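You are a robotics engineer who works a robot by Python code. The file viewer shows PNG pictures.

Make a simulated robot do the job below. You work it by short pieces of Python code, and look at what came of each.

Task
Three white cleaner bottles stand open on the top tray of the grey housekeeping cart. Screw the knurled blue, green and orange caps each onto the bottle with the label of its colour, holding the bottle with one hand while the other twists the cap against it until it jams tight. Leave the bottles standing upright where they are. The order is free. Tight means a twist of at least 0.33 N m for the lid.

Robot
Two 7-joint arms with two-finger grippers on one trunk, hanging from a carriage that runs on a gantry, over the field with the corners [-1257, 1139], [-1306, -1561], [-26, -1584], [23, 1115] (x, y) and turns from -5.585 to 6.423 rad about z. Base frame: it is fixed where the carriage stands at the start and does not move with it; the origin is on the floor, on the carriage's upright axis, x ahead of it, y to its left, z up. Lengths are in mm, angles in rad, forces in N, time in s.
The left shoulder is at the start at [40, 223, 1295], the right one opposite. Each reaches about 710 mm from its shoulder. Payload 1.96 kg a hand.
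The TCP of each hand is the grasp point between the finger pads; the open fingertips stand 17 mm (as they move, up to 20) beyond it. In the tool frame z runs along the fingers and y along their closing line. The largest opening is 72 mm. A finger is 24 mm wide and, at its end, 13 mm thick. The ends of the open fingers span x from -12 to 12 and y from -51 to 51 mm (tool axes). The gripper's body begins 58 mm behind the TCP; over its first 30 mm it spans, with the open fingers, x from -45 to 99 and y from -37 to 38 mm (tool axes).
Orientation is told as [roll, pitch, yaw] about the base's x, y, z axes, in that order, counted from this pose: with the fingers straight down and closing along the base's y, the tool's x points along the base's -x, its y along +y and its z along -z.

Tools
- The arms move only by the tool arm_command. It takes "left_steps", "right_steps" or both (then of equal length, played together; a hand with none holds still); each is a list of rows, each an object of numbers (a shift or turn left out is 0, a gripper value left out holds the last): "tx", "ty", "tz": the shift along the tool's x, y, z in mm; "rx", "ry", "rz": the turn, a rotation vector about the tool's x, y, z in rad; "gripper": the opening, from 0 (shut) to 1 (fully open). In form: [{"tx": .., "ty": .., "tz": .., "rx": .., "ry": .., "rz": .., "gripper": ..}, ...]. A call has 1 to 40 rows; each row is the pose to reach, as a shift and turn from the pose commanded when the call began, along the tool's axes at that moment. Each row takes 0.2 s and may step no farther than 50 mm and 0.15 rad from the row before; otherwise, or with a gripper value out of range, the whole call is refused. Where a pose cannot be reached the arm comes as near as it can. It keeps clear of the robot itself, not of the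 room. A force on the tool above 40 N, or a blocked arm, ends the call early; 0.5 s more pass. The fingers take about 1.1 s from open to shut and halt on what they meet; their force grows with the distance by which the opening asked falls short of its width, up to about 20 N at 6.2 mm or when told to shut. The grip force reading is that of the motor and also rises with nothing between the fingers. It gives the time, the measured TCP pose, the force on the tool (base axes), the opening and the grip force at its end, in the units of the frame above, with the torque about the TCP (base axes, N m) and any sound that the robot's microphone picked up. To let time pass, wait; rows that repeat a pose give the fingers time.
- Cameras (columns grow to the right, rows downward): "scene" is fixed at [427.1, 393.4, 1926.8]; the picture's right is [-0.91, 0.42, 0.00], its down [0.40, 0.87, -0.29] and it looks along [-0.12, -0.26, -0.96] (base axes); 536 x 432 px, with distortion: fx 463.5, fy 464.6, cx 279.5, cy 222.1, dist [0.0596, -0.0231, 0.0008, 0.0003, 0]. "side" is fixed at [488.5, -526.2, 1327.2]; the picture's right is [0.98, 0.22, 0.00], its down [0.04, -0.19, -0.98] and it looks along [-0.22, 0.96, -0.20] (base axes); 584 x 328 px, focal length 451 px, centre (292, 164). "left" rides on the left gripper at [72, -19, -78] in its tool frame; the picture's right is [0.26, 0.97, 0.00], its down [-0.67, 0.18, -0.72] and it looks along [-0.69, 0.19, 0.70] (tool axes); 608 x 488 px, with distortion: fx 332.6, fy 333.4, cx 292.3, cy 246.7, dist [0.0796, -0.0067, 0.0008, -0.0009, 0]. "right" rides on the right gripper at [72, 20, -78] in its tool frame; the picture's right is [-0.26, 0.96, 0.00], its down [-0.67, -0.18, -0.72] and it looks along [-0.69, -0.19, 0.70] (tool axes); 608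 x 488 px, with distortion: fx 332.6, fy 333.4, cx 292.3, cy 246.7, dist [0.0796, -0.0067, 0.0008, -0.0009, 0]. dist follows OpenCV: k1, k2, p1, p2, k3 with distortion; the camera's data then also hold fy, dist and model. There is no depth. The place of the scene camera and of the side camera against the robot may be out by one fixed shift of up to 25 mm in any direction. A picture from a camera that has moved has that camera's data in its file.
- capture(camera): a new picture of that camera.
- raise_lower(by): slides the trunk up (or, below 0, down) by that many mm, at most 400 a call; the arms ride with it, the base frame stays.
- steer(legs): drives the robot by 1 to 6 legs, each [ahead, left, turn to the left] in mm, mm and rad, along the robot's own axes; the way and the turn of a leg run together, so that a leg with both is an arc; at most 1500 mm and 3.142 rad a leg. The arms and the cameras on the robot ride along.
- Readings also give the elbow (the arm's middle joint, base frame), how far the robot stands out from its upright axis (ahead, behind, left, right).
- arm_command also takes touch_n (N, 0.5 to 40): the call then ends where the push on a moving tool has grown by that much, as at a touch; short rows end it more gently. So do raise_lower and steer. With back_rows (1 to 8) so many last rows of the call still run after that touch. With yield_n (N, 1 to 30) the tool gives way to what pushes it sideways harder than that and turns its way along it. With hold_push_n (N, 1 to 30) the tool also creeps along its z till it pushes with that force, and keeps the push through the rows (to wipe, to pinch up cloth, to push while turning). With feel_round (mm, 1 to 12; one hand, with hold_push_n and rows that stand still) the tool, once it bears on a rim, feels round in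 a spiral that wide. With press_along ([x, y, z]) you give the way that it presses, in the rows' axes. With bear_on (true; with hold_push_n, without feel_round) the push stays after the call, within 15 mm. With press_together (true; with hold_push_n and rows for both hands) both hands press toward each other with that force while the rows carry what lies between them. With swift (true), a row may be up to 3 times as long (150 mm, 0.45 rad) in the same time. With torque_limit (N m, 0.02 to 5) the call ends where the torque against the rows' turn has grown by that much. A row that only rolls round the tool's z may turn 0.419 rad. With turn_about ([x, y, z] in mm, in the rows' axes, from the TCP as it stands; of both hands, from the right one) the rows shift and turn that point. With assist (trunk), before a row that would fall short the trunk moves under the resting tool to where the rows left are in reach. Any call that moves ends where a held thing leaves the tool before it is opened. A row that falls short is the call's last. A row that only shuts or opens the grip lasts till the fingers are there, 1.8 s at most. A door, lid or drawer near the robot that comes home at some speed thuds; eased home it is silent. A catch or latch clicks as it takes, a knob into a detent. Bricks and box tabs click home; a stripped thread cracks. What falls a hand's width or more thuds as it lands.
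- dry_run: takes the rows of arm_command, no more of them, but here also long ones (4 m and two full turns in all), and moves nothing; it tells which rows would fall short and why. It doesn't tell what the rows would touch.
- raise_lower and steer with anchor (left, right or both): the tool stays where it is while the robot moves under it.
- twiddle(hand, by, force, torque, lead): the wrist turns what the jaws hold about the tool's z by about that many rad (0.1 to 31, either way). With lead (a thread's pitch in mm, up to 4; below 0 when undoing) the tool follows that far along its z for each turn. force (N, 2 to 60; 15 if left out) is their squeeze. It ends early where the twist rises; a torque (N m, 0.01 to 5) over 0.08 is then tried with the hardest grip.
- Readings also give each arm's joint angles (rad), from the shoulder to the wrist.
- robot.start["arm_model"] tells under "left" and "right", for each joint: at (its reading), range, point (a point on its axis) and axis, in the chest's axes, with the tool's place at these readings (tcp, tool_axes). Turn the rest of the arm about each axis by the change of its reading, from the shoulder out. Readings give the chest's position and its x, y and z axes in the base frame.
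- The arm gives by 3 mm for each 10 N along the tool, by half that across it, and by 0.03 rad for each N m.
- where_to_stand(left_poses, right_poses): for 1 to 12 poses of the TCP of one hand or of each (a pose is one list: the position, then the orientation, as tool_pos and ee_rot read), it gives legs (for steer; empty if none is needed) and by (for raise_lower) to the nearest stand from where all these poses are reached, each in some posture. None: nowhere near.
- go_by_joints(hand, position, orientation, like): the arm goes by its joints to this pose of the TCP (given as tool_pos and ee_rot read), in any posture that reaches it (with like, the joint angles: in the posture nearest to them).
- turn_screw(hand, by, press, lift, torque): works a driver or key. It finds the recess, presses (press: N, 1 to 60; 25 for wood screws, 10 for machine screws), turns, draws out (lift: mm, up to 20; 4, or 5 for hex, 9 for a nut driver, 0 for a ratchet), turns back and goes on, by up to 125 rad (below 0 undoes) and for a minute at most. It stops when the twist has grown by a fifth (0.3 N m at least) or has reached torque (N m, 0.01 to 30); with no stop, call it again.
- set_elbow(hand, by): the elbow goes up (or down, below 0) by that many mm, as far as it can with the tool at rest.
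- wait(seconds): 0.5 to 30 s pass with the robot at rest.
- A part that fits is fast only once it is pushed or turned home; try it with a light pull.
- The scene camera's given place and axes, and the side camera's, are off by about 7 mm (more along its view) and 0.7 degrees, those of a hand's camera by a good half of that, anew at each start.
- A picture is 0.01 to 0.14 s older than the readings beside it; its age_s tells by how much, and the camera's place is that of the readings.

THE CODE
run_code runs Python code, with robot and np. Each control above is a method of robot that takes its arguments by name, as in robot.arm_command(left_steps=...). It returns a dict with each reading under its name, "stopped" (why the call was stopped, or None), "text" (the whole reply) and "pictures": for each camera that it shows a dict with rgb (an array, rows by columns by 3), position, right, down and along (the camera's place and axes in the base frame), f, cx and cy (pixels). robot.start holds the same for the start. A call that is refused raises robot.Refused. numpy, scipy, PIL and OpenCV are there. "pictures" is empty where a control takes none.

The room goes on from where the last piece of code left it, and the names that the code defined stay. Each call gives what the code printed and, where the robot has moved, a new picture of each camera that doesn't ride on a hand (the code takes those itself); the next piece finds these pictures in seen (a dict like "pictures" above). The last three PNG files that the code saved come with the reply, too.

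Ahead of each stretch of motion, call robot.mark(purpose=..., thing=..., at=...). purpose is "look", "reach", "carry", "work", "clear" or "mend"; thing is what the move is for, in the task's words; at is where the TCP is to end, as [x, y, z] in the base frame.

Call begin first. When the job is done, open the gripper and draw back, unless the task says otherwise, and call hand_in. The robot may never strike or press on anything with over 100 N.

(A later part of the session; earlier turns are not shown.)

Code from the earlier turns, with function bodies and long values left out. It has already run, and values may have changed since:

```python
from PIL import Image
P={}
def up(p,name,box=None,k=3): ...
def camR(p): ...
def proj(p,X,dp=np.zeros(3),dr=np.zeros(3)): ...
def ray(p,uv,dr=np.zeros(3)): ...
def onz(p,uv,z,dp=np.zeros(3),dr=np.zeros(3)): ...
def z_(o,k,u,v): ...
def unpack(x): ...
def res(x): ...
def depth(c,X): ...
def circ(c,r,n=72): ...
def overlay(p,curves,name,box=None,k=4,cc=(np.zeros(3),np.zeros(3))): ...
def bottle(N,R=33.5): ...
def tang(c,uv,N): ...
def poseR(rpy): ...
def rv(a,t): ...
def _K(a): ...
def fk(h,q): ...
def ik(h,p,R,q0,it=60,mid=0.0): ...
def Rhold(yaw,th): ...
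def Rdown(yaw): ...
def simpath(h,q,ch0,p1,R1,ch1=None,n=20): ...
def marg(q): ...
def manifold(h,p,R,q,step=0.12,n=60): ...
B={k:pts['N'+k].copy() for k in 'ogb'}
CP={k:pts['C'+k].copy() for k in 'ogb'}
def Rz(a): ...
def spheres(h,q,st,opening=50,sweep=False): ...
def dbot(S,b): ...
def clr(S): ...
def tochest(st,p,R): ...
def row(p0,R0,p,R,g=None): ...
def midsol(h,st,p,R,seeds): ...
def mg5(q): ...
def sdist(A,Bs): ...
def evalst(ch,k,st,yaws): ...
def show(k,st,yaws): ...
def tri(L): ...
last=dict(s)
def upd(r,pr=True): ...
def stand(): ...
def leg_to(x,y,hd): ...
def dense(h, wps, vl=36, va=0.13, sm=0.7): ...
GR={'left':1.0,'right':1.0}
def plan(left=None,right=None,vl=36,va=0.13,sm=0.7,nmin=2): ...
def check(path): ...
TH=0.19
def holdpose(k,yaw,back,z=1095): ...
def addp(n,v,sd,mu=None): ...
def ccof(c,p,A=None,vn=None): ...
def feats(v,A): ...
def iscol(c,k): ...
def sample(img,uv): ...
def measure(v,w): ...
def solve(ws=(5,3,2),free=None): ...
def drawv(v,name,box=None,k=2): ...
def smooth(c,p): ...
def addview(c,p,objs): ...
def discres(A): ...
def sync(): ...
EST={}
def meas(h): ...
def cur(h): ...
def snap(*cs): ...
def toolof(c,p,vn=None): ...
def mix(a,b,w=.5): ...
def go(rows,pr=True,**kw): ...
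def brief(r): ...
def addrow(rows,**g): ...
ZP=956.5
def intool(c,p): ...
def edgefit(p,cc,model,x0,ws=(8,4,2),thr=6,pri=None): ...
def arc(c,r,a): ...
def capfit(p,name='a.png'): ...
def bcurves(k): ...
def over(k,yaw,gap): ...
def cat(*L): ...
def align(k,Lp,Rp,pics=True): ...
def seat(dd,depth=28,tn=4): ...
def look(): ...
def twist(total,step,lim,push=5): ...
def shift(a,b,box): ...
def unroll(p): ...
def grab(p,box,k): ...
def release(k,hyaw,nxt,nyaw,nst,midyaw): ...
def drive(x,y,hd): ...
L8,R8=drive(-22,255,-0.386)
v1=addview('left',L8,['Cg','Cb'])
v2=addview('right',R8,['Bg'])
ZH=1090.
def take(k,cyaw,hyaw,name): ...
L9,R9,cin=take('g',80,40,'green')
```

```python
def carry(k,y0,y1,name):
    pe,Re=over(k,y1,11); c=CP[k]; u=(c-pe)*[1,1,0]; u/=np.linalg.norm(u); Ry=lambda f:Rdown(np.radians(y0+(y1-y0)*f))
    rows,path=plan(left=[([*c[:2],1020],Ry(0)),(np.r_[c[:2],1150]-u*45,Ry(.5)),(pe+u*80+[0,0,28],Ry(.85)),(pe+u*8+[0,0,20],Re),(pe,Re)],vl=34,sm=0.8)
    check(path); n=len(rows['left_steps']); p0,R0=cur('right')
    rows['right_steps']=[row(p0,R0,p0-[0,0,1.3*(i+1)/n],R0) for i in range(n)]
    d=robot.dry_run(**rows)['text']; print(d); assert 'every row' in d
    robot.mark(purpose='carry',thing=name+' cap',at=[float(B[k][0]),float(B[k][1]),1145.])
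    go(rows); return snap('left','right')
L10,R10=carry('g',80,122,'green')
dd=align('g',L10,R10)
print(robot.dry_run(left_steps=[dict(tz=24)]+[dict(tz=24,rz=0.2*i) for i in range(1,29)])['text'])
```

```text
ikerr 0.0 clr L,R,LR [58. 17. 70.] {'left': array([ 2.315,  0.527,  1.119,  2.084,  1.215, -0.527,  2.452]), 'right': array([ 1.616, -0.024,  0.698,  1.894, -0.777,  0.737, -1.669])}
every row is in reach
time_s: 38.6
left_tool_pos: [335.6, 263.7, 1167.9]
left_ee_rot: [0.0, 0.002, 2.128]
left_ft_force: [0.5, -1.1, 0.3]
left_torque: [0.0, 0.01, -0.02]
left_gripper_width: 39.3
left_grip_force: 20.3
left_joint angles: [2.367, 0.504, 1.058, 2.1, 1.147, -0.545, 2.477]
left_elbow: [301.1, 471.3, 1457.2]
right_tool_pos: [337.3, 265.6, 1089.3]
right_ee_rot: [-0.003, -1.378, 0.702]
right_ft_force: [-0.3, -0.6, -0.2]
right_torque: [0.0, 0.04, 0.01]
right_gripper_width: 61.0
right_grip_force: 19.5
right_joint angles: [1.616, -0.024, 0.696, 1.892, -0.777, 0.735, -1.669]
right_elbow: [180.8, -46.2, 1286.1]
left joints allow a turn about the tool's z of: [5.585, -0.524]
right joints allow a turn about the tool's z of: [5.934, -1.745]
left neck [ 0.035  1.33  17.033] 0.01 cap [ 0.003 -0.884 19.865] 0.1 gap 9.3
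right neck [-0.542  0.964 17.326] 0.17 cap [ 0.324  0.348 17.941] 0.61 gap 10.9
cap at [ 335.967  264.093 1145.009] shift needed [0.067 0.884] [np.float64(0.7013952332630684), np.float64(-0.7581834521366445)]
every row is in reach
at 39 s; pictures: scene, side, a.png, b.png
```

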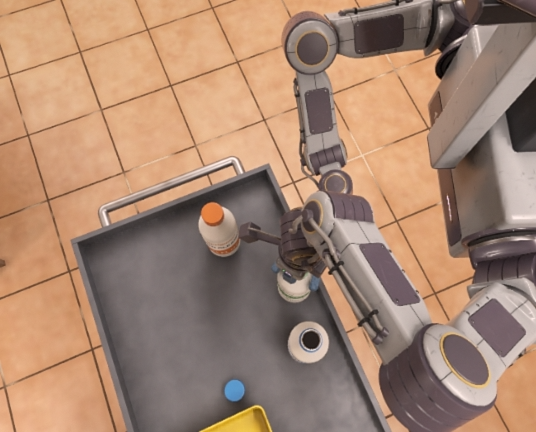

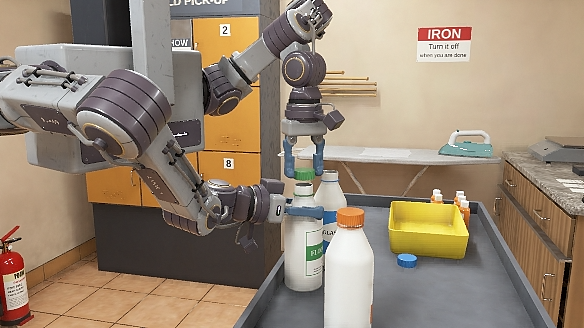

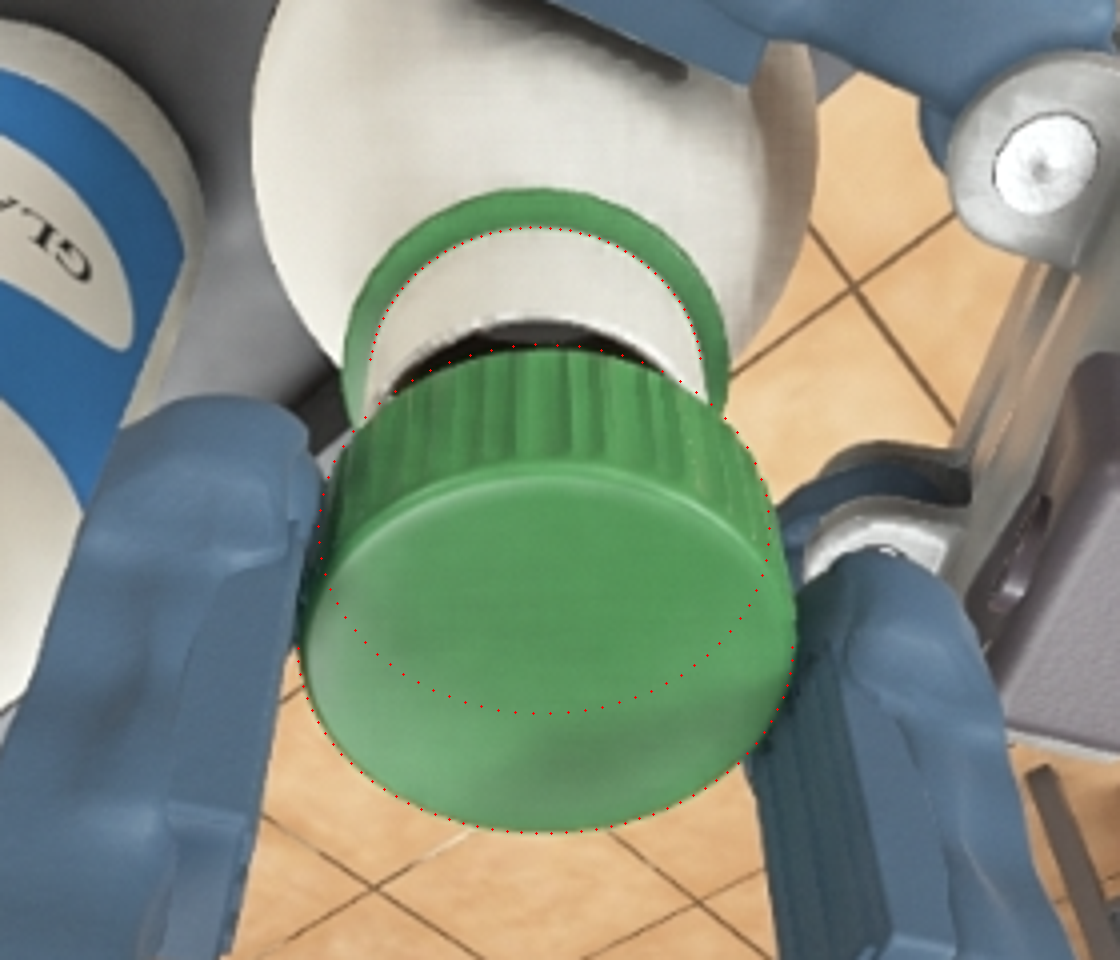

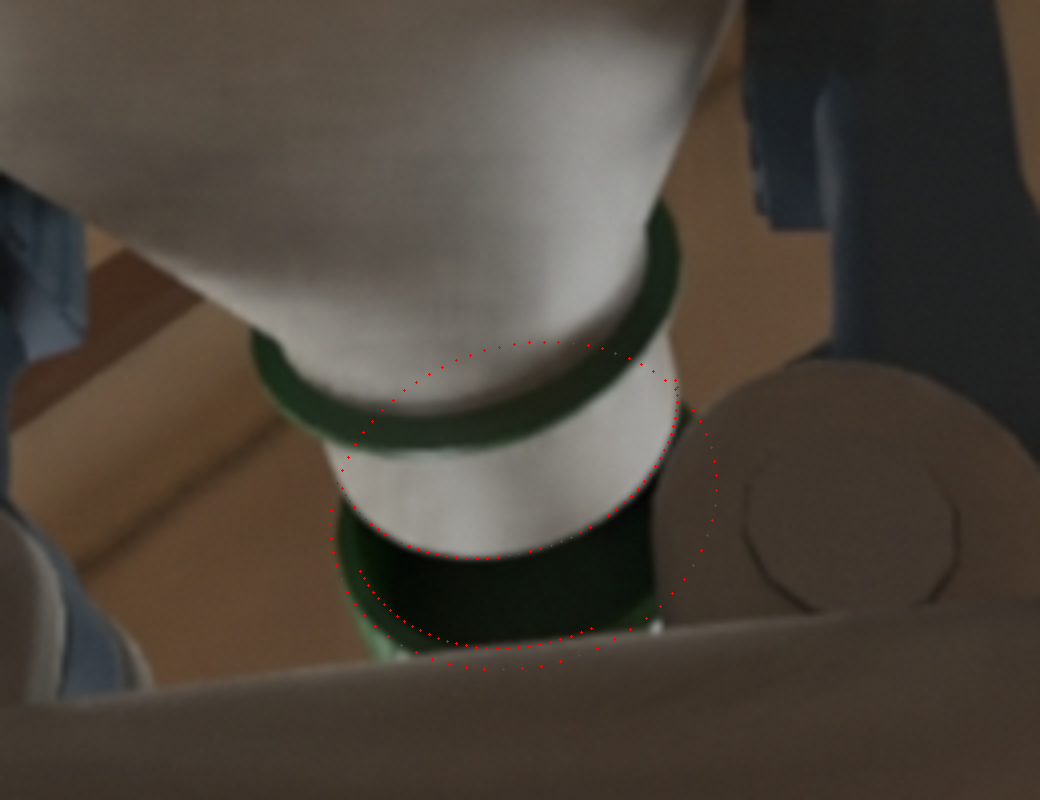

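```python
def twist2(steps,lim,push=5):
    rows=[dict(rz=float(a)) for a in np.cumsum(steps)]
    y0=last['left_ee_rot'][2]; z0=last['left_tool_pos'][2]
    r=go(dict(left_steps=rows),hold_push_n=push,torque_limit=lim,turn_about=[float(cin[0]),0.,15.])
    print('turned',(y0-last['left_ee_rot'][2]+.05)%(2*np.pi)-.05,'sank',z0-last['left_tool_pos'][2]); return r
STEPS=[0.15]+[0.24]*16+[0.16,0.1]+[0.05]*21
r=seat([0.3,0.6])
if r['stopped'] and last['left_tool_pos'][2]<1148:
    robot.mark(purpose='work',thing='green cap',at=[336,264,1142])
    twist2(STEPS,0.42)
L11,R11=look()
```

```text
time_s: 41.2
left_tool_pos: [336.3, 264.5, 1146.1]
left_ee_rot: [0.001, 0.002, 2.13]
left_ft_force: [-0.4, 0.0, 0.4]
left_torque: [-0.02, 0.04, -0.03]
left_gripper_width: 39.3
left_grip_force: 19.7
left_joint angles: [2.316, 0.504, 1.031, 2.115, 1.114, -0.476, 2.489]
left_elbow: [310.1, 472.6, 1449.5]
right_tool_pos: [337.4, 265.7, 1089.3]
right_ee_rot: [-0.001, -1.378, 0.7]
right_ft_force: [1.0, 0.3, 1.3]
right_torque: [-0.02, 0.02, 0.01]
right_gripper_width: 60.4
right_grip_force: 19.1
right_joint angles: [1.616, -0.024, 0.696, 1.892, -0.777, 0.737, -1.669]
right_elbow: [180.8, -46.2, 1286.1]
left joints allow a turn about the tool's z of: [5.585, -0.524]
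stopped in row 10 (left hand): the force on the tool changed by as much as was asked; the commanded pose now lies on the row's line, as far along as the tool got
went down 21.068863135386664
time_s: 47.7
left_tool_pos: [337.2, 265.0, 1143.4]
left_ee_rot: [0.005, 0.0, -2.405]
left_ft_force: [-0.4, -0.9, -0.5]
left_torque: [-0.01, -0.01, -0.07]
left_gripper_width: 39.3
left_grip_force: 19.5
left_joint angles: [2.625, 0.239, 0.572, 2.159, 0.548, -0.562, -1.906]
left_elbow: [251.7, 432.9, 1506.7]
right_tool_pos: [338.1, 265.8, 1089.9]
right_ee_rot: [0.022, -1.377, 0.666]
right_ft_force: [-0.4, 0.1, 2.1]
right_torque: [0.02, 0.0, 0.02]
right_gripper_width: 59.7
right_grip_force: 17.4
right_joint angles: [1.613, -0.024, 0.702, 1.895, -0.777, 0.747, -1.667]
right_elbow: [181.6, -44.0, 1288.1]
left joints allow a turn about the tool's z of: [1.222, -5.061]
stopped in row 26 (left hand): the torque grew by the amount asked; the commanded pose is now the measured one
turned 4.535 sank 2.699999999999818
at 48 s; pictures: scene, side, a.png, b.png
```

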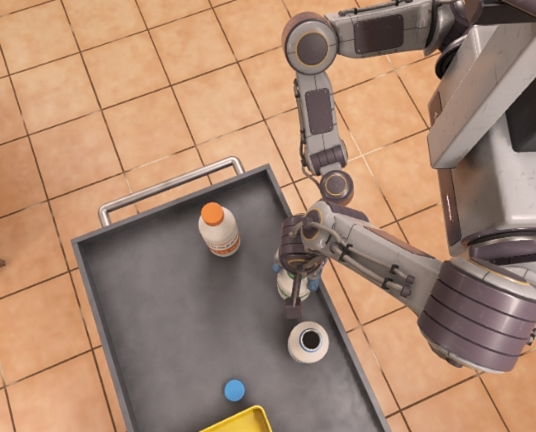

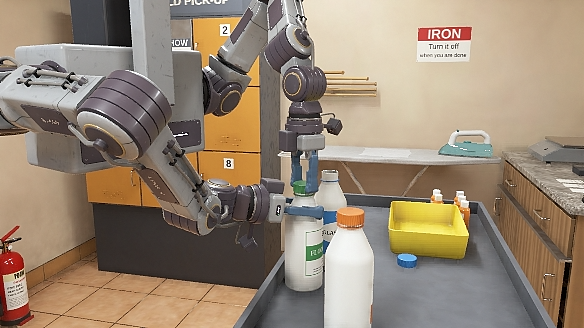

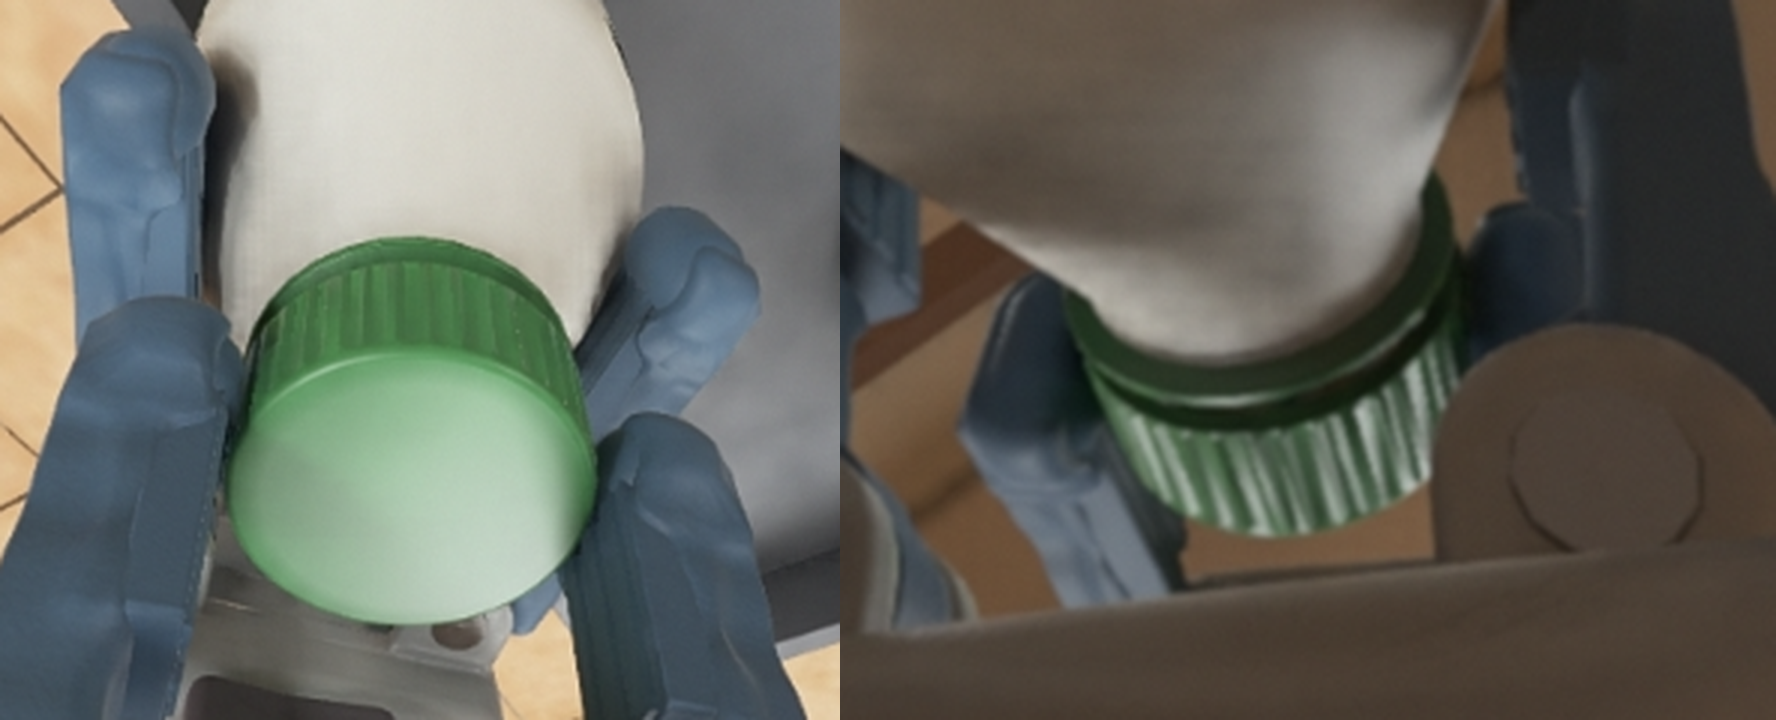

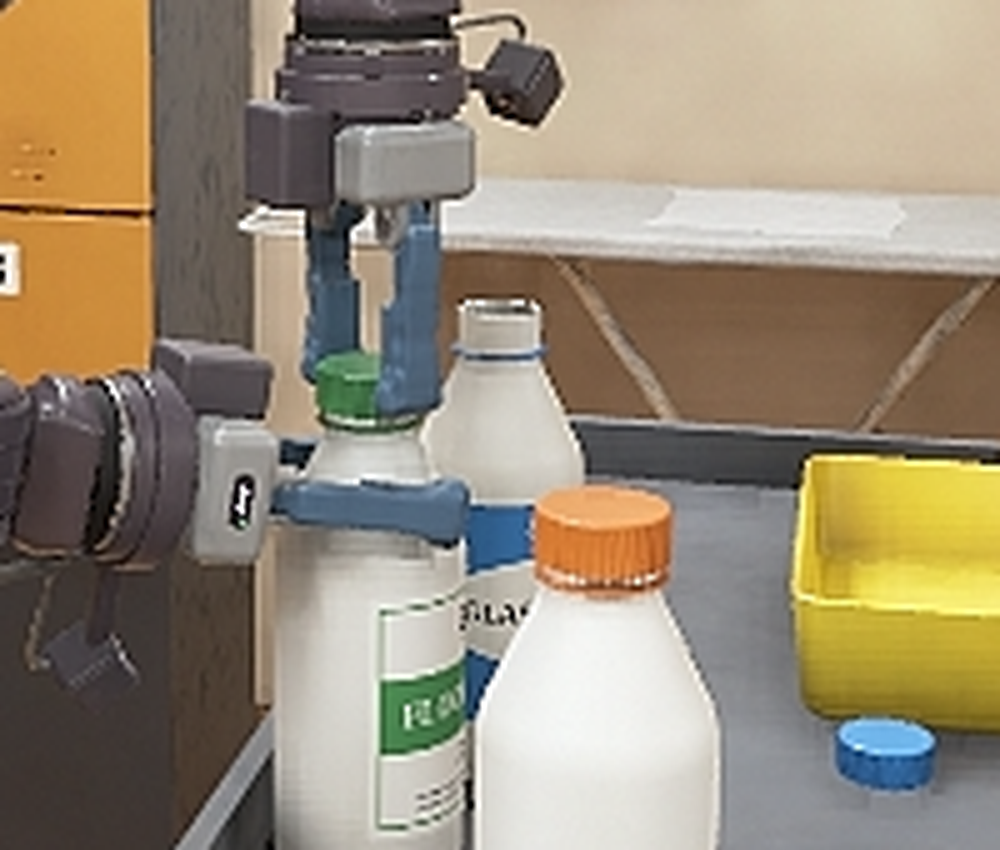

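```python
robot.mark(purpose='work',thing='green cap',at=[337,265,1143])
r=go(dict(left_steps=[dict(rz=0.02*i,tz=0.3*i) for i in range(1,5)]),torque_limit=0.85)
```

```text
time_s: 49.1
left_tool_pos: [337.4, 264.7, 1143.4]
left_ee_rot: [0.003, 0.002, -2.466]
left_ft_force: [2.4, -0.8, 2.2]
left_torque: [0.01, 0.03, 0.4]
left_gripper_width: 39.3
left_grip_force: 20.3
left_joint angles: [2.628, 0.234, 0.567, 2.159, 0.539, -0.56, -1.963]
left_elbow: [250.7, 431.2, 1508.5]
right_tool_pos: [337.4, 266.0, 1090.3]
right_ee_rot: [0.035, -1.377, 0.639]
right_ft_force: [-1.7, 0.8, 3.5]
right_torque: [-0.04, 0.0, -0.34]
right_gripper_width: 58.6
right_grip_force: 19.5
right_joint angles: [1.611, -0.024, 0.705, 1.902, -0.778, 0.768, -1.67]
right_elbow: [181.7, -44.2, 1283.2]
left joints allow a turn about the tool's z of: [1.047, -5.061]
at 49 s; pictures: scene, side
```

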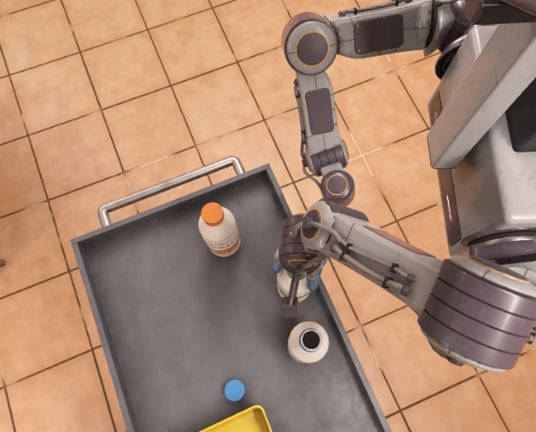

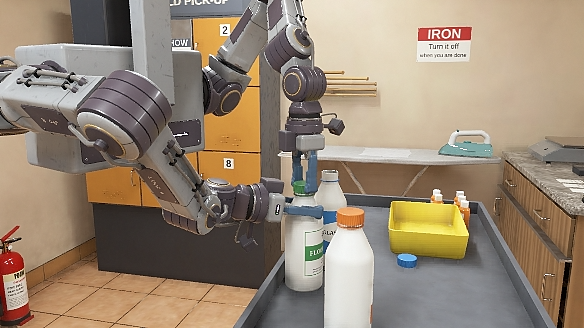

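```python
def fingers(p,R):
    return np.array([np.r_[p+R@[x,sg*y,z],8] for sg in(1,-1) for x in(-5,5) for y,z in((44,10),(40,-10),(35,-30))])
st0=stand()
for px,py,yw,nst in [(250,225,32,(-25,370)),(250,205,40,(-25,380)),(255,235,30,(-25,360)),(250,240,25,(-25,350))]:
    R=Rhold(np.radians(yw),TH); p=np.array([px,py,1112.]); dv=np.r_[np.array(nst)-st0[:2],0]
    q=np.array(last['right_joint angles']); rows,path=plan(right=[holdpose('g',40,80,ZH),(p,R)])
    for pp in path['right']: q,ep,_,_=ik('right',*tochest(st0,*pp),q,20)
    c1=min(clr(fingers(p+dv*u,R)).min() for u in np.linspace(0,1,20))
    st1=np.r_[nst,st0[2:]]; q1=q.copy(); c2=1e9; a=(p+dv,R)
    for b in (holdpose('b',22,55,ZH),holdpose('b',22,0,ZH)):
        for u in np.linspace(0,1,8):
            m=mix(a,b,u); q1,e1,_,_=ik('right',*tochest(st1,*m),q1,20); c2=min(c2,dbot(fingers(*m),B['g']).min(),dbot(spheres('right',q1,st1),B['g']).min())
        a=b
    print(px,py,yw,nst,q.round(2),round(ep,1),'steer clr',c1.round(),'| in',q1.round(2),round(e1,1),c2.round(),robot.dry_run(**rows)['text'])
    show('b',st1,(22,))
print('tub corner',tri([(P['scene'],ccof('scene',P['scene']),z_((140,170),4,482,945)),(P['side'],ccof('side',P['side']),z_((240,150),5,750,397)),(P['left'],ccof('left',P['left']),(1152/4,870/4))]))
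for uv in [(830/1.5,90/1.5),(700/1.5,280/1.5)]: print(onz(L8,uv,996,*ccof('left',L8)))
```

```text
250 225 32 (-25, 370) [ 1.34  0.1   0.66  2.31 -1.47  0.87 -2.63] 0.0 steer clr 22.0 | in [ 1.28  0.    1.02  1.77 -0.73  0.98 -1.98] 0.0 22.0 every row is in reach
b 0.45 [ -25.     370.    1294.2     -0.388] 0.62 67.0 | 0.51 | 22.0 0.5 36.0 65.0 [ 0.83  0.1   1.45  1.79 -0.67  0.78 -2.52]
250 205 40 (-25, 380) [ 1.59  0.19  0.5   2.34 -1.24  0.69 -2.25] 0.0 steer clr 18.0 | in [ 1.35  0.01  0.96  1.8  -0.73  0.99 -1.9 ] 0.0 19.0 every row is in reach
b 0.45 [ -25.     380.    1294.2     -0.388] 0.59 65.0 | 0.54 | 22.0 0.53 36.0 65.0 [ 0.85  0.13  1.44  1.81 -0.66  0.78 -2.5 ]
255 235 30 (-25, 360) [ 1.26  0.09  0.75  2.27 -1.47  0.91 -2.71] 0.0 steer clr 18.0 | in [ 1.22 -0.01  1.08  1.75 -0.72  0.96 -2.06] 0.0 21.0 every row is in reach
b 0.45 [ -25.     360.    1294.2     -0.388] 0.64 68.0 | 0.48 | 22.0 0.46 36.0 65.0 [ 0.81  0.06  1.46  1.76 -0.68  0.78 -2.55]
250 240 25 (-25, 350) [ 0.98  0.13  0.96  2.25 -1.47  0.87 -3.  ] 4.0 steer clr 26.0 | in [ 1.03 -0.    1.24  1.72 -0.72  0.89 -2.28] 0.0 20.0 right hand would fall short: row 7 (row 7: joint 5, 7 at its end (1 is at the shoulder); short by 4.0 mm and 0.035 rad; another posture of the arm reaches the last pose; with assist the robot looks for a place from which the rows are in reach)
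b 0.42 [ -25.     350.    1294.2     -0.388] 0.67 70.0 | 0.46 | 22.0 0.42 36.0 65.0 [ 0.77  0.02  1.48  1.73 -0.68  0.77 -2.59]
tub corner [495.389 449.265 994.938]
[511.799 441.962 996.   ]
[622.485 442.214 996.   ]
at 49 s; pictures: scene, side
```

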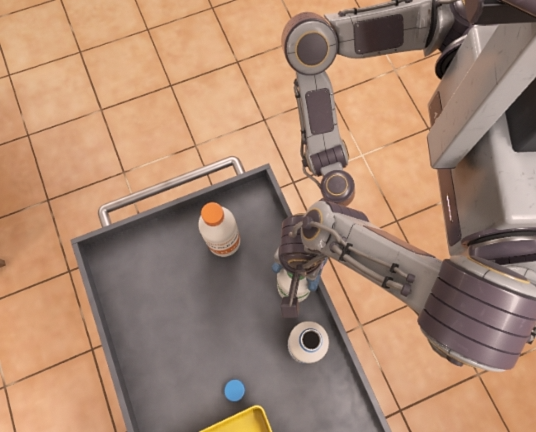

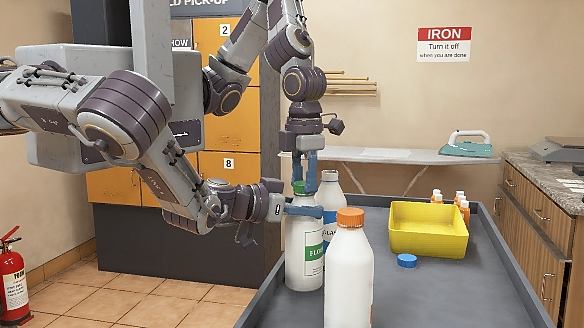

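```python
def letgo(name,at):
    for h in GR: EST[h]=meas(h)
    robot.mark(purpose='clear',thing=name+' cap and bottle',at=list(map(float,at)))
    go(dict(left_steps=[dict(gripper=0.72),dict()],right_steps=[dict(),dict(gripper=1.0)]),pr=False)
    for h in GR: EST[h]=meas(h)
    print(last['left_gripper_width'],last['right_gripper_width'],last['stopped'])
    assert last['left_gripper_width']>46 and last['right_gripper_width']>68
nst=(-25,380); dv=np.r_[np.array(nst)-stand()[:2],0]; pL=np.r_[CP['b'][:2],1190]-dv
letgo('green',pL)
pl,Rl=cur('left')
rows,path=plan(left=[(pl+[0,0,45],Rl),(pL,Rdown(-0.4),0.8)],right=[holdpose('g',40,80,ZH),([248,207,1112],Rhold(np.radians(39),TH))],va=0.14)
check(path); d=robot.dry_run(**rows)['text']; print(d); assert 'every row' in d
r=go(rows); assert not r['stopped']
robot.mark(purpose='reach',thing='blue cap and blue bottle',at=[533,405,ZP])
L12,R12=drive(*nst,-0.386)
v1=addview('left',L12,['Cb']); v2=addview('right',R12,['Bb'])
solve((5,2),['Bb','Cb',v1['n'],v2['n'],'v2','v4','v6','v8']); sync()
drawv(v1,'a.png',k=1.5); drawv(v2,'b.png',k=1.5)
for h,v in (('left',v1),('right',v2)): print(h,meas(h)[0],EST[h][0],toolof(h,v['p'],v['n'])[0])
```

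```text
51.7 72.1 None
ikerr 0.0 clr L,R,LR [51. 16. 65.] {'left': array([ 2.205,  0.12 ,  0.43 ,  0.998,  0.973, -1.065, -0.747]), 'right': array([ 1.55 ,  0.192,  0.526,  2.35 , -1.26 ,  0.714, -2.31 ])}
every row is in reach
time_s: 54.9
left_tool_pos: [532.6, 276.8, 1187.3]
left_ee_rot: [-0.002, 0.006, -0.403]
left_ft_force: [0.5, 0.3, 0.1]
left_torque: [0.02, 0.01, -0.01]
left_gripper_width: 58.0
left_grip_force: 0.0
left_joint angles: [2.218, 0.119, 0.415, 1.031, 0.923, -1.068, -0.703]
left_elbow: [310.8, 377.0, 1429.8]
right_tool_pos: [247.2, 207.2, 1112.9]
right_ee_rot: [-0.012, -1.377, 0.69]
right_ft_force: [0.1, -0.1, -0.2]
right_torque: [0.0, -0.02, 0.01]
right_gripper_width: 72.1
right_grip_force: 0.2
right_joint angles: [1.497, 0.264, 0.593, 2.365, -1.182, 0.703, -2.347]
right_elbow: [145.6, -111.7, 1250.8]
left joints allow a turn about the tool's z of: [4.014, -4.189]
right joints allow a turn about the tool's z of: [5.411, -0.698]
None [ -25.5    379.1   1294.      -0.384]
Bb [367.994 384.367] [0.175 0.203]
Cb [533.3   405.217] [0.17  0.177]
[('scene', 97, 0.08), ('side', 179, 0.14), ('left', 113, 0.12), ('right', 76, 0.14), ('left', 113, 0.09), ('right', 29, 0.2), ('left', 69, 0.18), ('right', 35, 0.1), ('left', 49, 0.04), ('right', 34, 0.13), ('left', 24, 0.11), ('right', 34, 0.1)]
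left [ 532.1  403.9 1189.5] [ 531.955  404.489 1188.982] [ 531.801  404.148 1188.874]
right [ 246.2  334.5 1112.9] [ 245.936  333.675 1112.968] [ 245.704  333.851 1113.302]
at 56 s; pictures: scene, side, a.png, b.png
```

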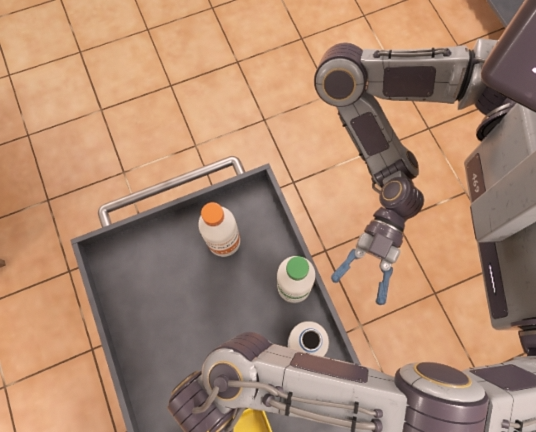

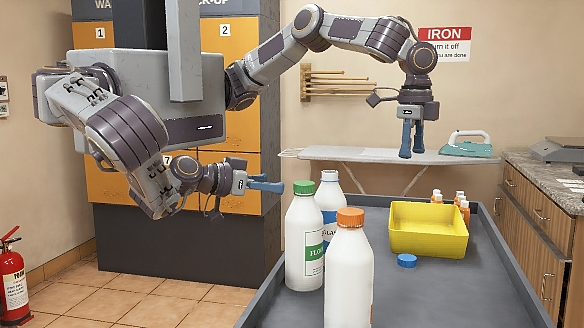

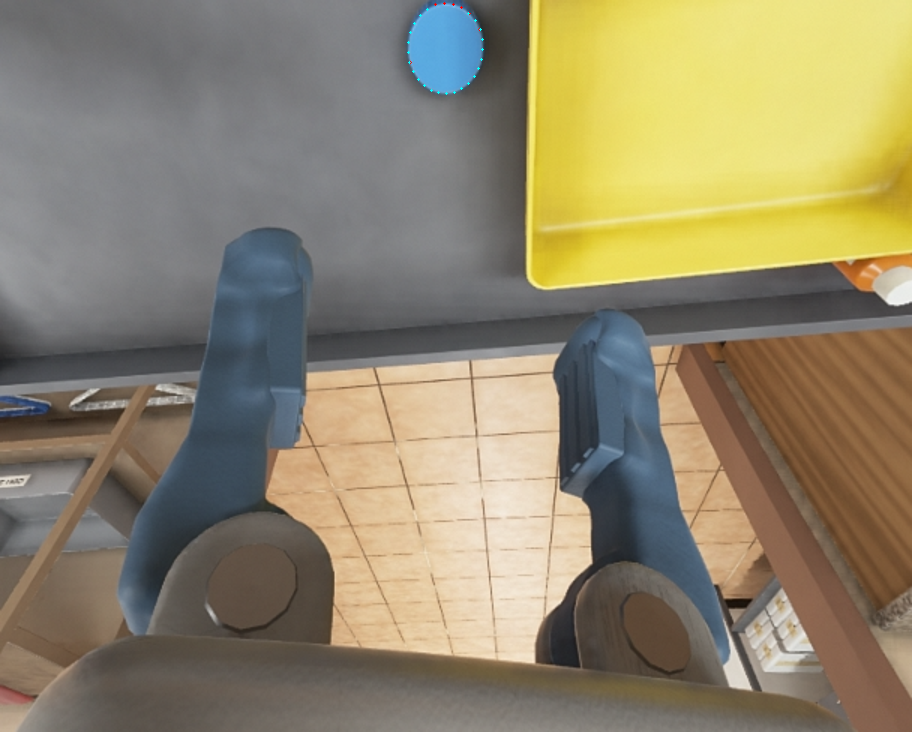

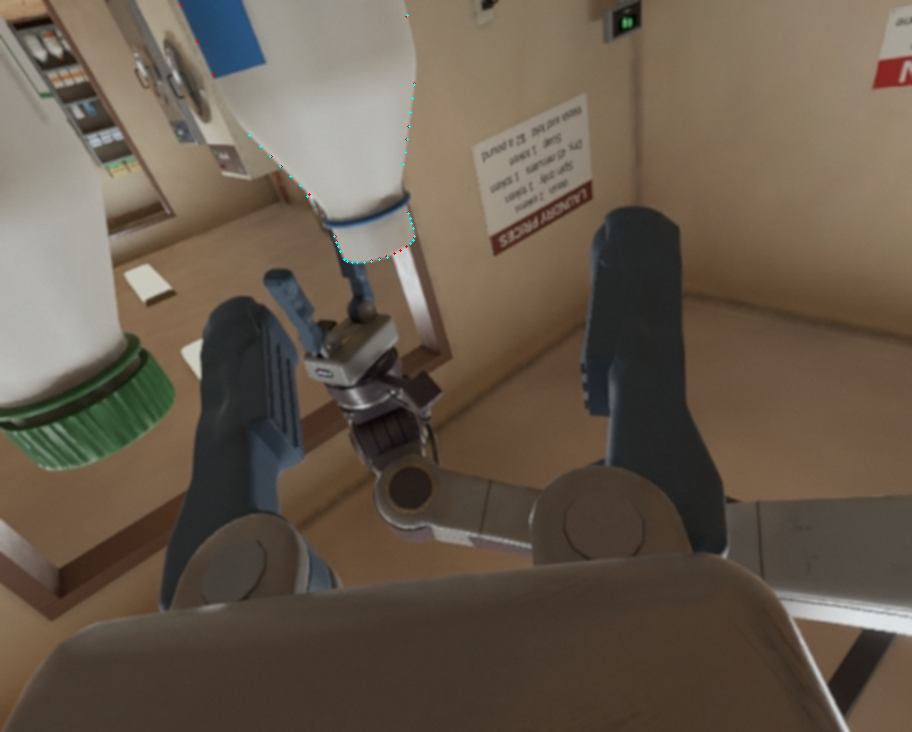

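```python
e=onz(L12,(528/1.5,100/1.5),996,*ccof('left',L12)); print(e); assert abs(e[1]-442)<5
for h,v in (('left',v1),('right',v2)): EST[h]=toolof(h,v['p'],v['n'])
def take(k,cyaw,hyaw,name):
    R=Rdown(np.radians(cyaw))
    rows,path=plan(left=[([*CP[k][:2],1025],R),([*CP[k][:2],ZP],R)],right=[holdpose(k,hyaw,60,ZH),holdpose(k,hyaw,0.5,ZH)],vl=22,va=0.135,sm=0.9)
    check(path); print(min(dbot(fingers(*m),B['g']).min() for m in path['right'])); addrow(rows); addrow(rows,left=0,right=0)
    d=robot.dry_run(**rows)['text']; print(d); assert 'every row' in d
    robot.mark(purpose='reach',thing=f'{name} cap and {name} bottle',at=[float(CP[k][0]),float(CP[k][1]),ZP])
    go(rows)
    Lp,Rp=snap('left','right'); c=capfit(Lp); overlay(Rp,bcurves(k),'b.png',None,1.5,ccof('right',Rp)); return Lp,Rp,c
ZH=1091.
L13,R13,cin=take('b',87,22,'blue')
```

```text
[547.725 443.814 996.   ]
ikerr 0.0 clr L,R,LR [ 59.  17. 109.] {'left': array([ 1.503,  0.157,  0.877,  0.578,  1.078, -0.529,  0.914]), 'right': array([ 1.3  ,  0.034,  1.012,  1.8  , -0.736,  0.969, -1.981])}
20.239571370384077
every row is in reach
time_s: 62.3
left_tool_pos: [534.1, 404.9, 955.8]
left_ee_rot: [0.002, 0.004, 1.519]
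left_ft_force: [0.1, 0.6, 0.1]
left_mean force: [0.04, -0.24, -0.08]
left_torque: [-0.03, 0.02, -0.03]
left_gripper_width: 38.6
left_grip_force: 19.9
left_joint angles: [1.52, 0.175, 0.853, 0.635, 1.044, -0.532, 0.958]
left_elbow: [347.5, 496.0, 1264.5]
right_tool_pos: [367.7, 385.3, 1091.1]
right_ee_rot: [-0.018, -1.385, 0.402]
right_ft_force: [-0.6, -0.6, 1.2]
right_mean force: [-0.22, -0.17, 0.11]
right_torque: [-0.06, 0.01, -0.04]
right_gripper_width: 59.0
right_grip_force: 18.3
right_joint angles: [1.312, 0.024, 0.99, 1.798, -0.752, 0.972, -1.972]
right_elbow: [166.1, 77.5, 1215.1]
left joints allow a turn about the tool's z of: [6.109, -2.269]
right joints allow a turn about the tool's z of: [4.189, -2.269]
cap top in tool [-0.67  -0.334  5.449] 0.2777030011971942 90
bottom [20.318] 0.18978912301790954
at 62 s; pictures: scene, side, a.png, b.png
```

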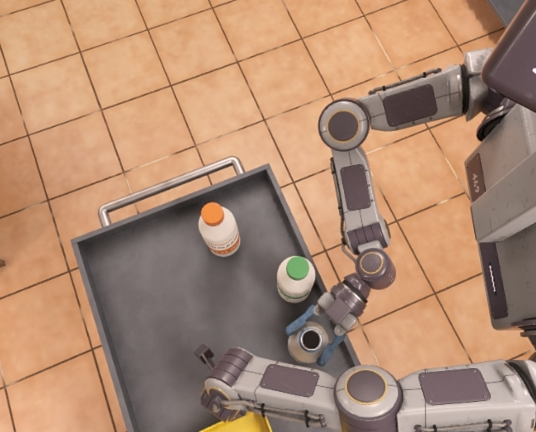

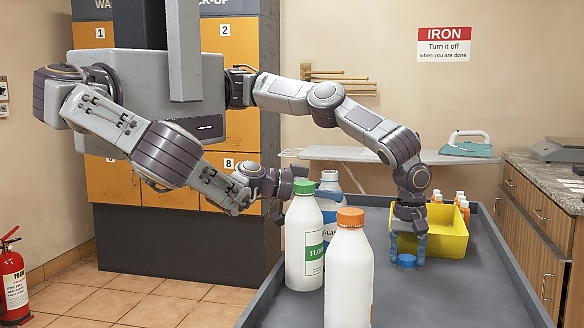

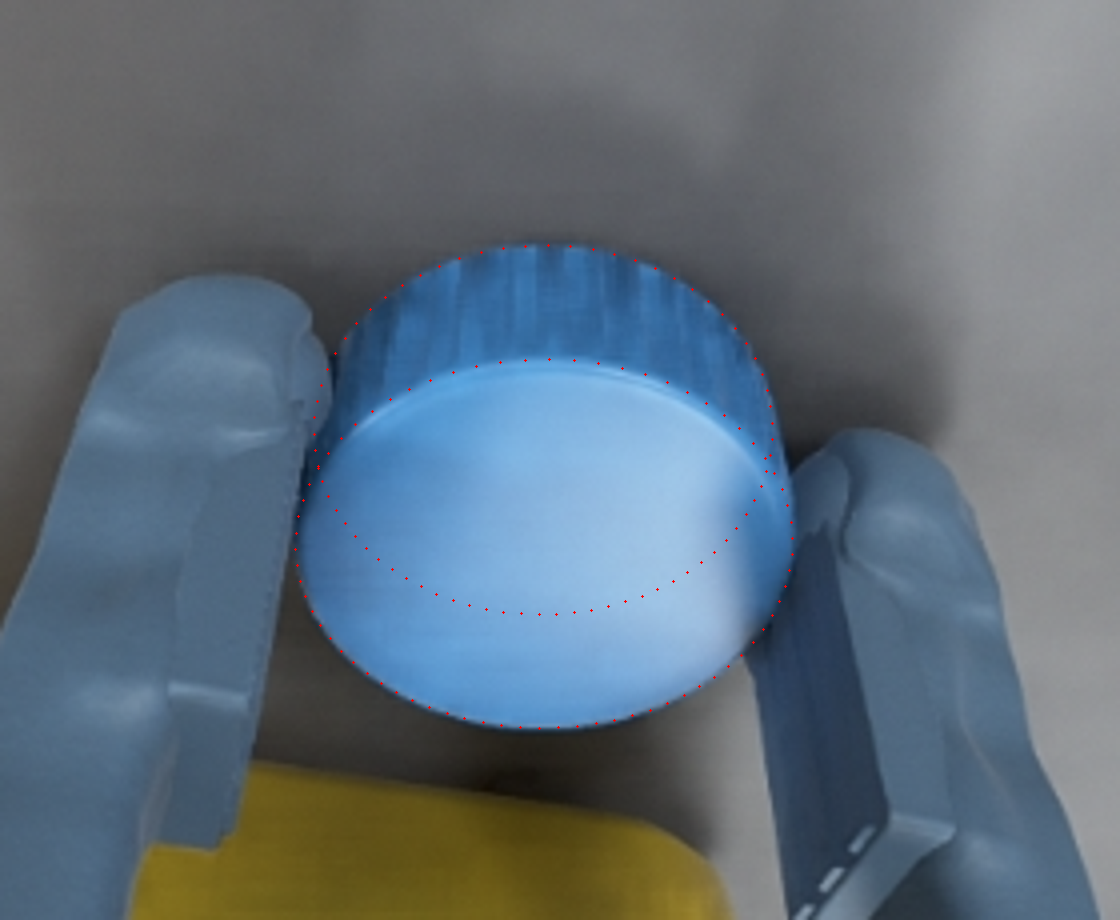

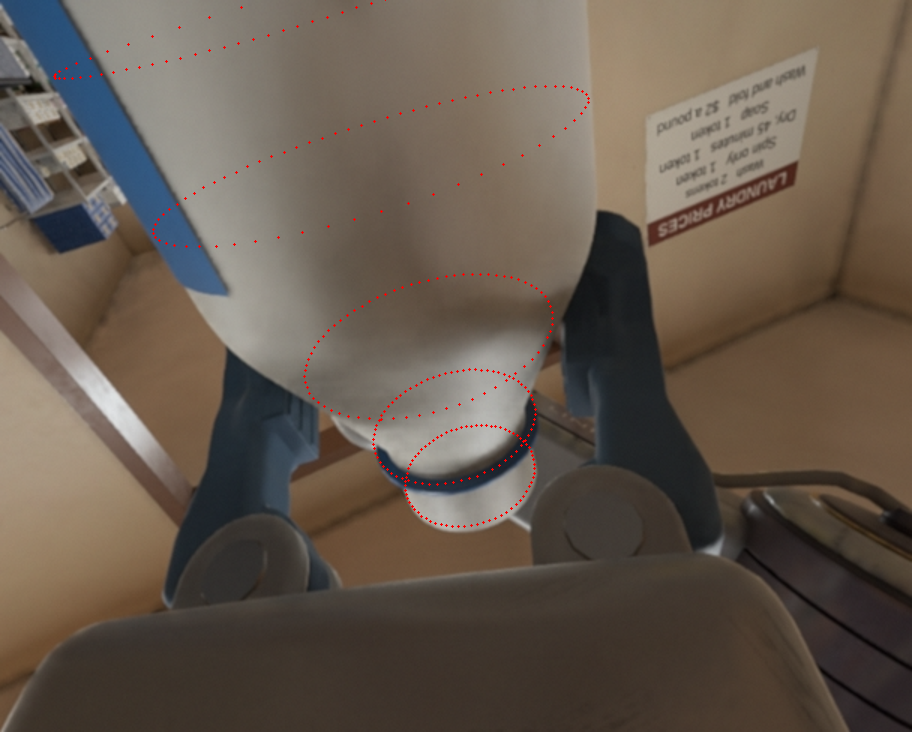

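```python
def carry(k,y0,y1,name):
    pe,Re=over(k,y1,9.5); c=CP[k]; u=(c-pe)*[1,1,0]; u/=np.linalg.norm(u); Ry=lambda f:Rdown(np.radians(y0+(y1-y0)*f))
    rows,path=plan(left=[([*c[:2],1035],Ry(0)),(np.r_[c[:2],1150]-u*40,Ry(.5)),(pe+u*75+[0,0,28],Ry(.85)),(pe+u*8+[0,0,20],Re),(pe,Re)],vl=34,sm=0.8)
    check(path)
    d=robot.dry_run(**rows)['text']; print(d); assert 'every row' in d
    robot.mark(purpose='carry',thing=name+' cap',at=[float(B[k][0]),float(B[k][1]),1144.])
    go(rows); return snap('left','right')
cin[2]=21
L14,R14=carry('b',87,114,'blue')
dd=align('b',L14,R14)
print(robot.dry_run(left_steps=[dict(tz=23)]+[dict(tz=23,rz=0.2*i) for i in range(1,27)])['text'])
```

```text
ikerr 0.0 clr L,R,LR [65. 14. 66.] {'left': array([ 2.127,  0.524,  1.29 ,  1.899,  1.425, -0.454,  2.146]), 'right': array([ 1.312,  0.024,  0.99 ,  1.798, -0.752,  0.972, -1.972])}
every row is in reach
time_s: 65.4
left_tool_pos: [367.6, 384.2, 1165.2]
left_ee_rot: [-0.002, -0.004, 1.986]
left_ft_force: [-0.1, 0.5, 0.1]
left_torque: [0.0, 0.0, -0.01]
left_gripper_width: 38.6
left_grip_force: 19.5
left_joint angles: [2.314, 0.463, 1.025, 1.934, 1.176, -0.55, 2.197]
left_elbow: [305.5, 587.9, 1449.6]
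right_tool_pos: [367.7, 385.3, 1091.1]
right_ee_rot: [-0.019, -1.384, 0.406]
right_ft_force: [-0.6, -0.9, 1.8]
right_torque: [-0.03, 0.0, 0.05]
right_gripper_width: 59.0
right_grip_force: 18.4
right_joint angles: [1.312, 0.024, 0.988, 1.796, -0.752, 0.97, -1.972]
right_elbow: [166.1, 77.5, 1215.1]
left joints allow a turn about the tool's z of: [5.585, -0.873]
left neck [ 0.105  1.824 16.948] 0.02 cap [-0.004 -0.164 19.485] 0.18 gap 7.8
right neck [-0.069  1.971 17.373] 0.03 cap [ 0.391  2.315 17.976] 0.11 gap 10.1
cap at [ 367.169  384.958 1143.255] shift needed [ 0.607 -0.161] [np.float64(0.36258949512582606), np.float64(0.25702898408692426)]
every row is in reach
at 65 s; pictures: scene, side, a.png, b.png
```

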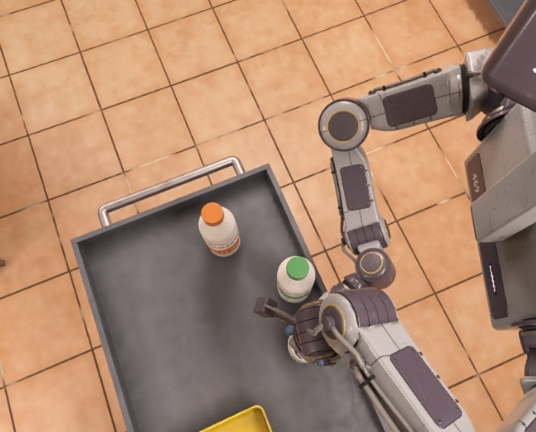

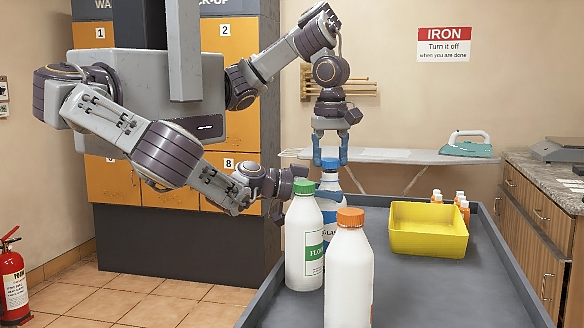

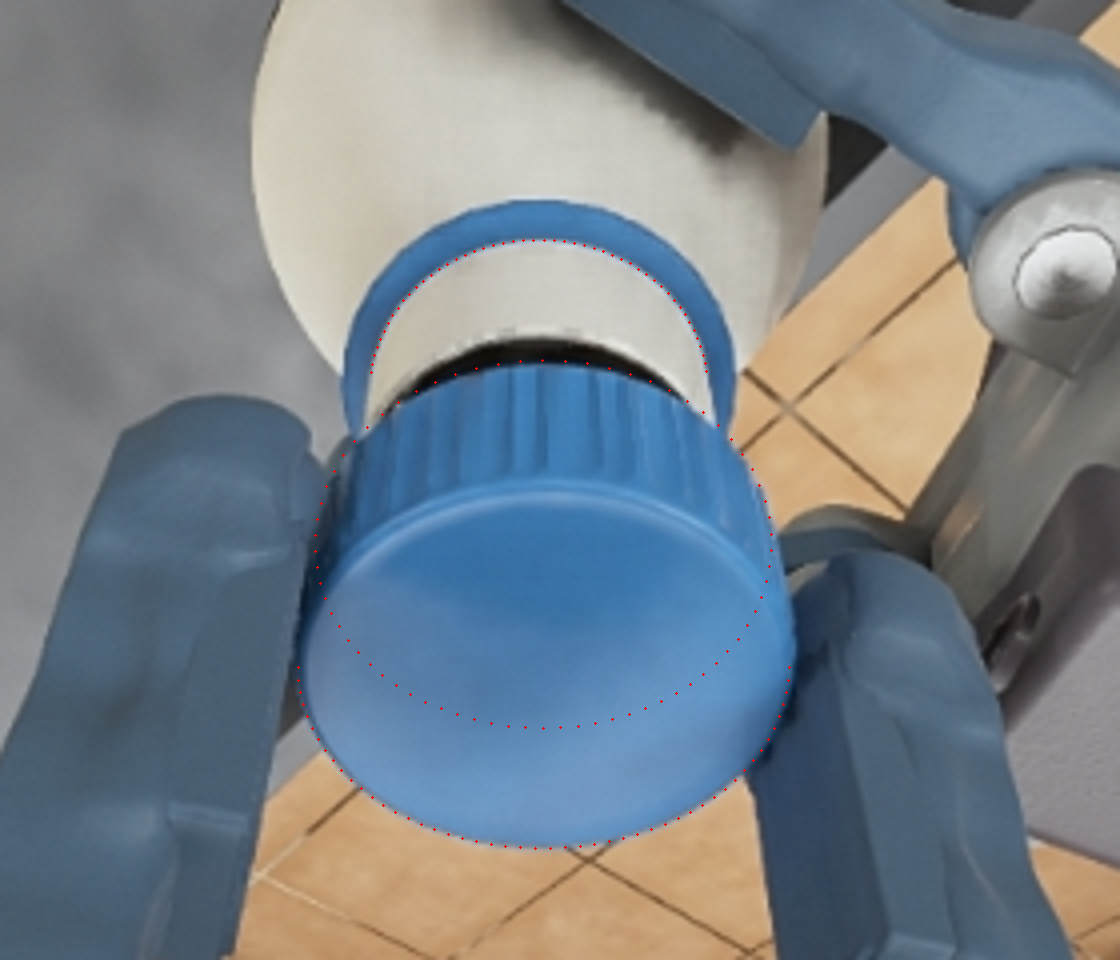

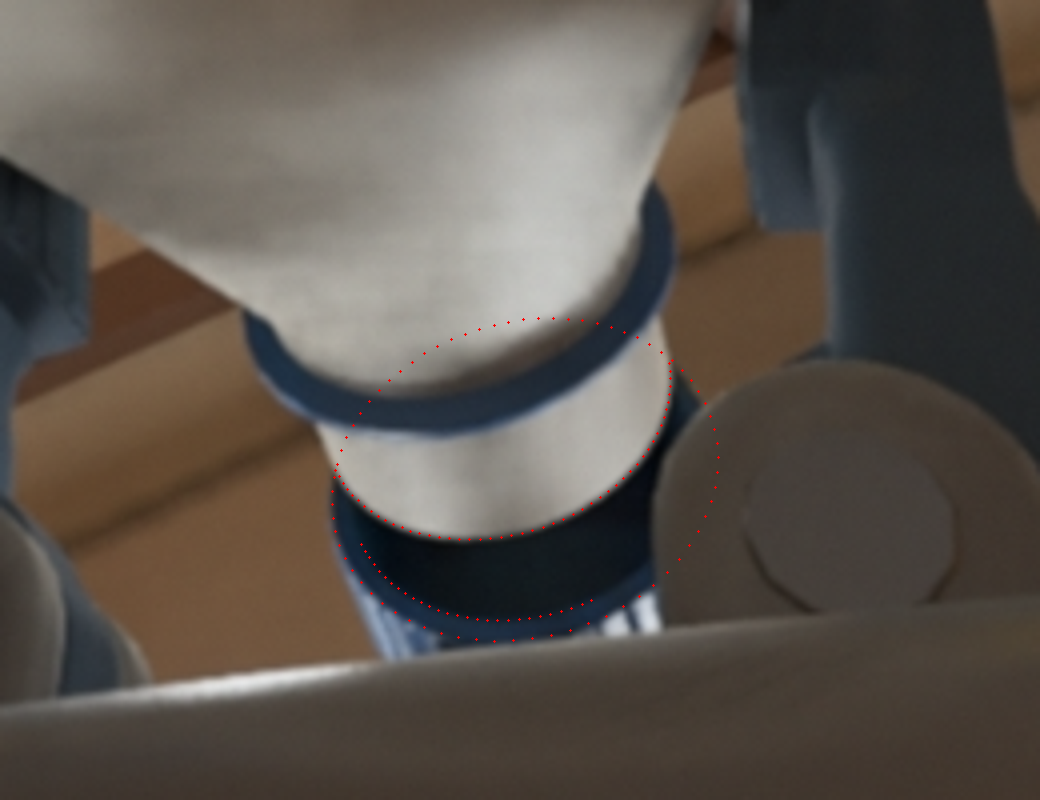

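```python
r=seat(dd)
if r['stopped'] and last['left_tool_pos'][2]<1148:
    robot.mark(purpose='work',thing='blue cap',at=[368,384,1142])
    twist2([0.15]+[0.24]*16+[0.18,0.12,0.08]+[0.05]*4+[0.03]*3,0.6)
L15,R15=look(); Image.fromarray(np.hstack([R14['rgb'],R15['rgb']])).save('c.png')
```

```text
time_s: 67.8
left_tool_pos: [368.0, 384.4, 1146.0]
left_ee_rot: [-0.001, -0.003, 1.988]
left_ft_force: [0.8, 2.7, 1.3]
left_torque: [0.02, -0.04, 0.0]
left_gripper_width: 38.6
left_grip_force: 19.9
left_joint angles: [2.269, 0.457, 1.005, 1.943, 1.145, -0.496, 2.215]
left_elbow: [315.3, 584.1, 1441.0]
right_tool_pos: [367.8, 384.9, 1091.3]
right_ee_rot: [-0.008, -1.386, 0.392]
right_ft_force: [-1.2, -1.5, 0.2]
right_torque: [0.03, -0.01, -0.05]
right_gripper_width: 58.8
right_grip_force: 17.8
right_joint angles: [1.314, 0.026, 0.99, 1.798, -0.752, 0.97, -1.97]
right_elbow: [166.1, 77.5, 1215.1]
left joints allow a turn about the tool's z of: [5.585, -0.698]
stopped in row 10 (left hand): the force on the tool changed by as much as was asked; the commanded pose now lies on the row's line, as far along as the tool got
went down 18.387797219405
time_s: 74.9
left_tool_pos: [369.3, 383.6, 1142.5]
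left_ee_rot: [0.001, 0.008, -2.646]
left_ft_force: [2.3, 2.0, 2.3]
left_torque: [0.07, 0.0, 0.58]
left_gripper_width: 38.6
left_grip_force: 19.8
left_joint angles: [2.615, 0.113, 0.421, 2.021, 0.379, -0.627, -2.169]
left_elbow: [246.8, 530.3, 1509.1]
right_tool_pos: [368.8, 384.1, 1092.0]
right_ee_rot: [0.002, -1.383, 0.368]
right_ft_force: [-2.3, -1.2, 1.8]
right_torque: [0.05, 0.05, -0.53]
right_gripper_width: 58.3
right_grip_force: 17.1
right_joint angles: [1.311, 0.017, 0.99, 1.796, -0.766, 0.99, -1.979]
right_elbow: [167.1, 81.7, 1213.6]
left joints allow a turn about the tool's z of: [0.873, -5.411]
turned 4.634 sank 3.5
at 75 s; pictures: scene, side, a.png, b.png, c.png
```

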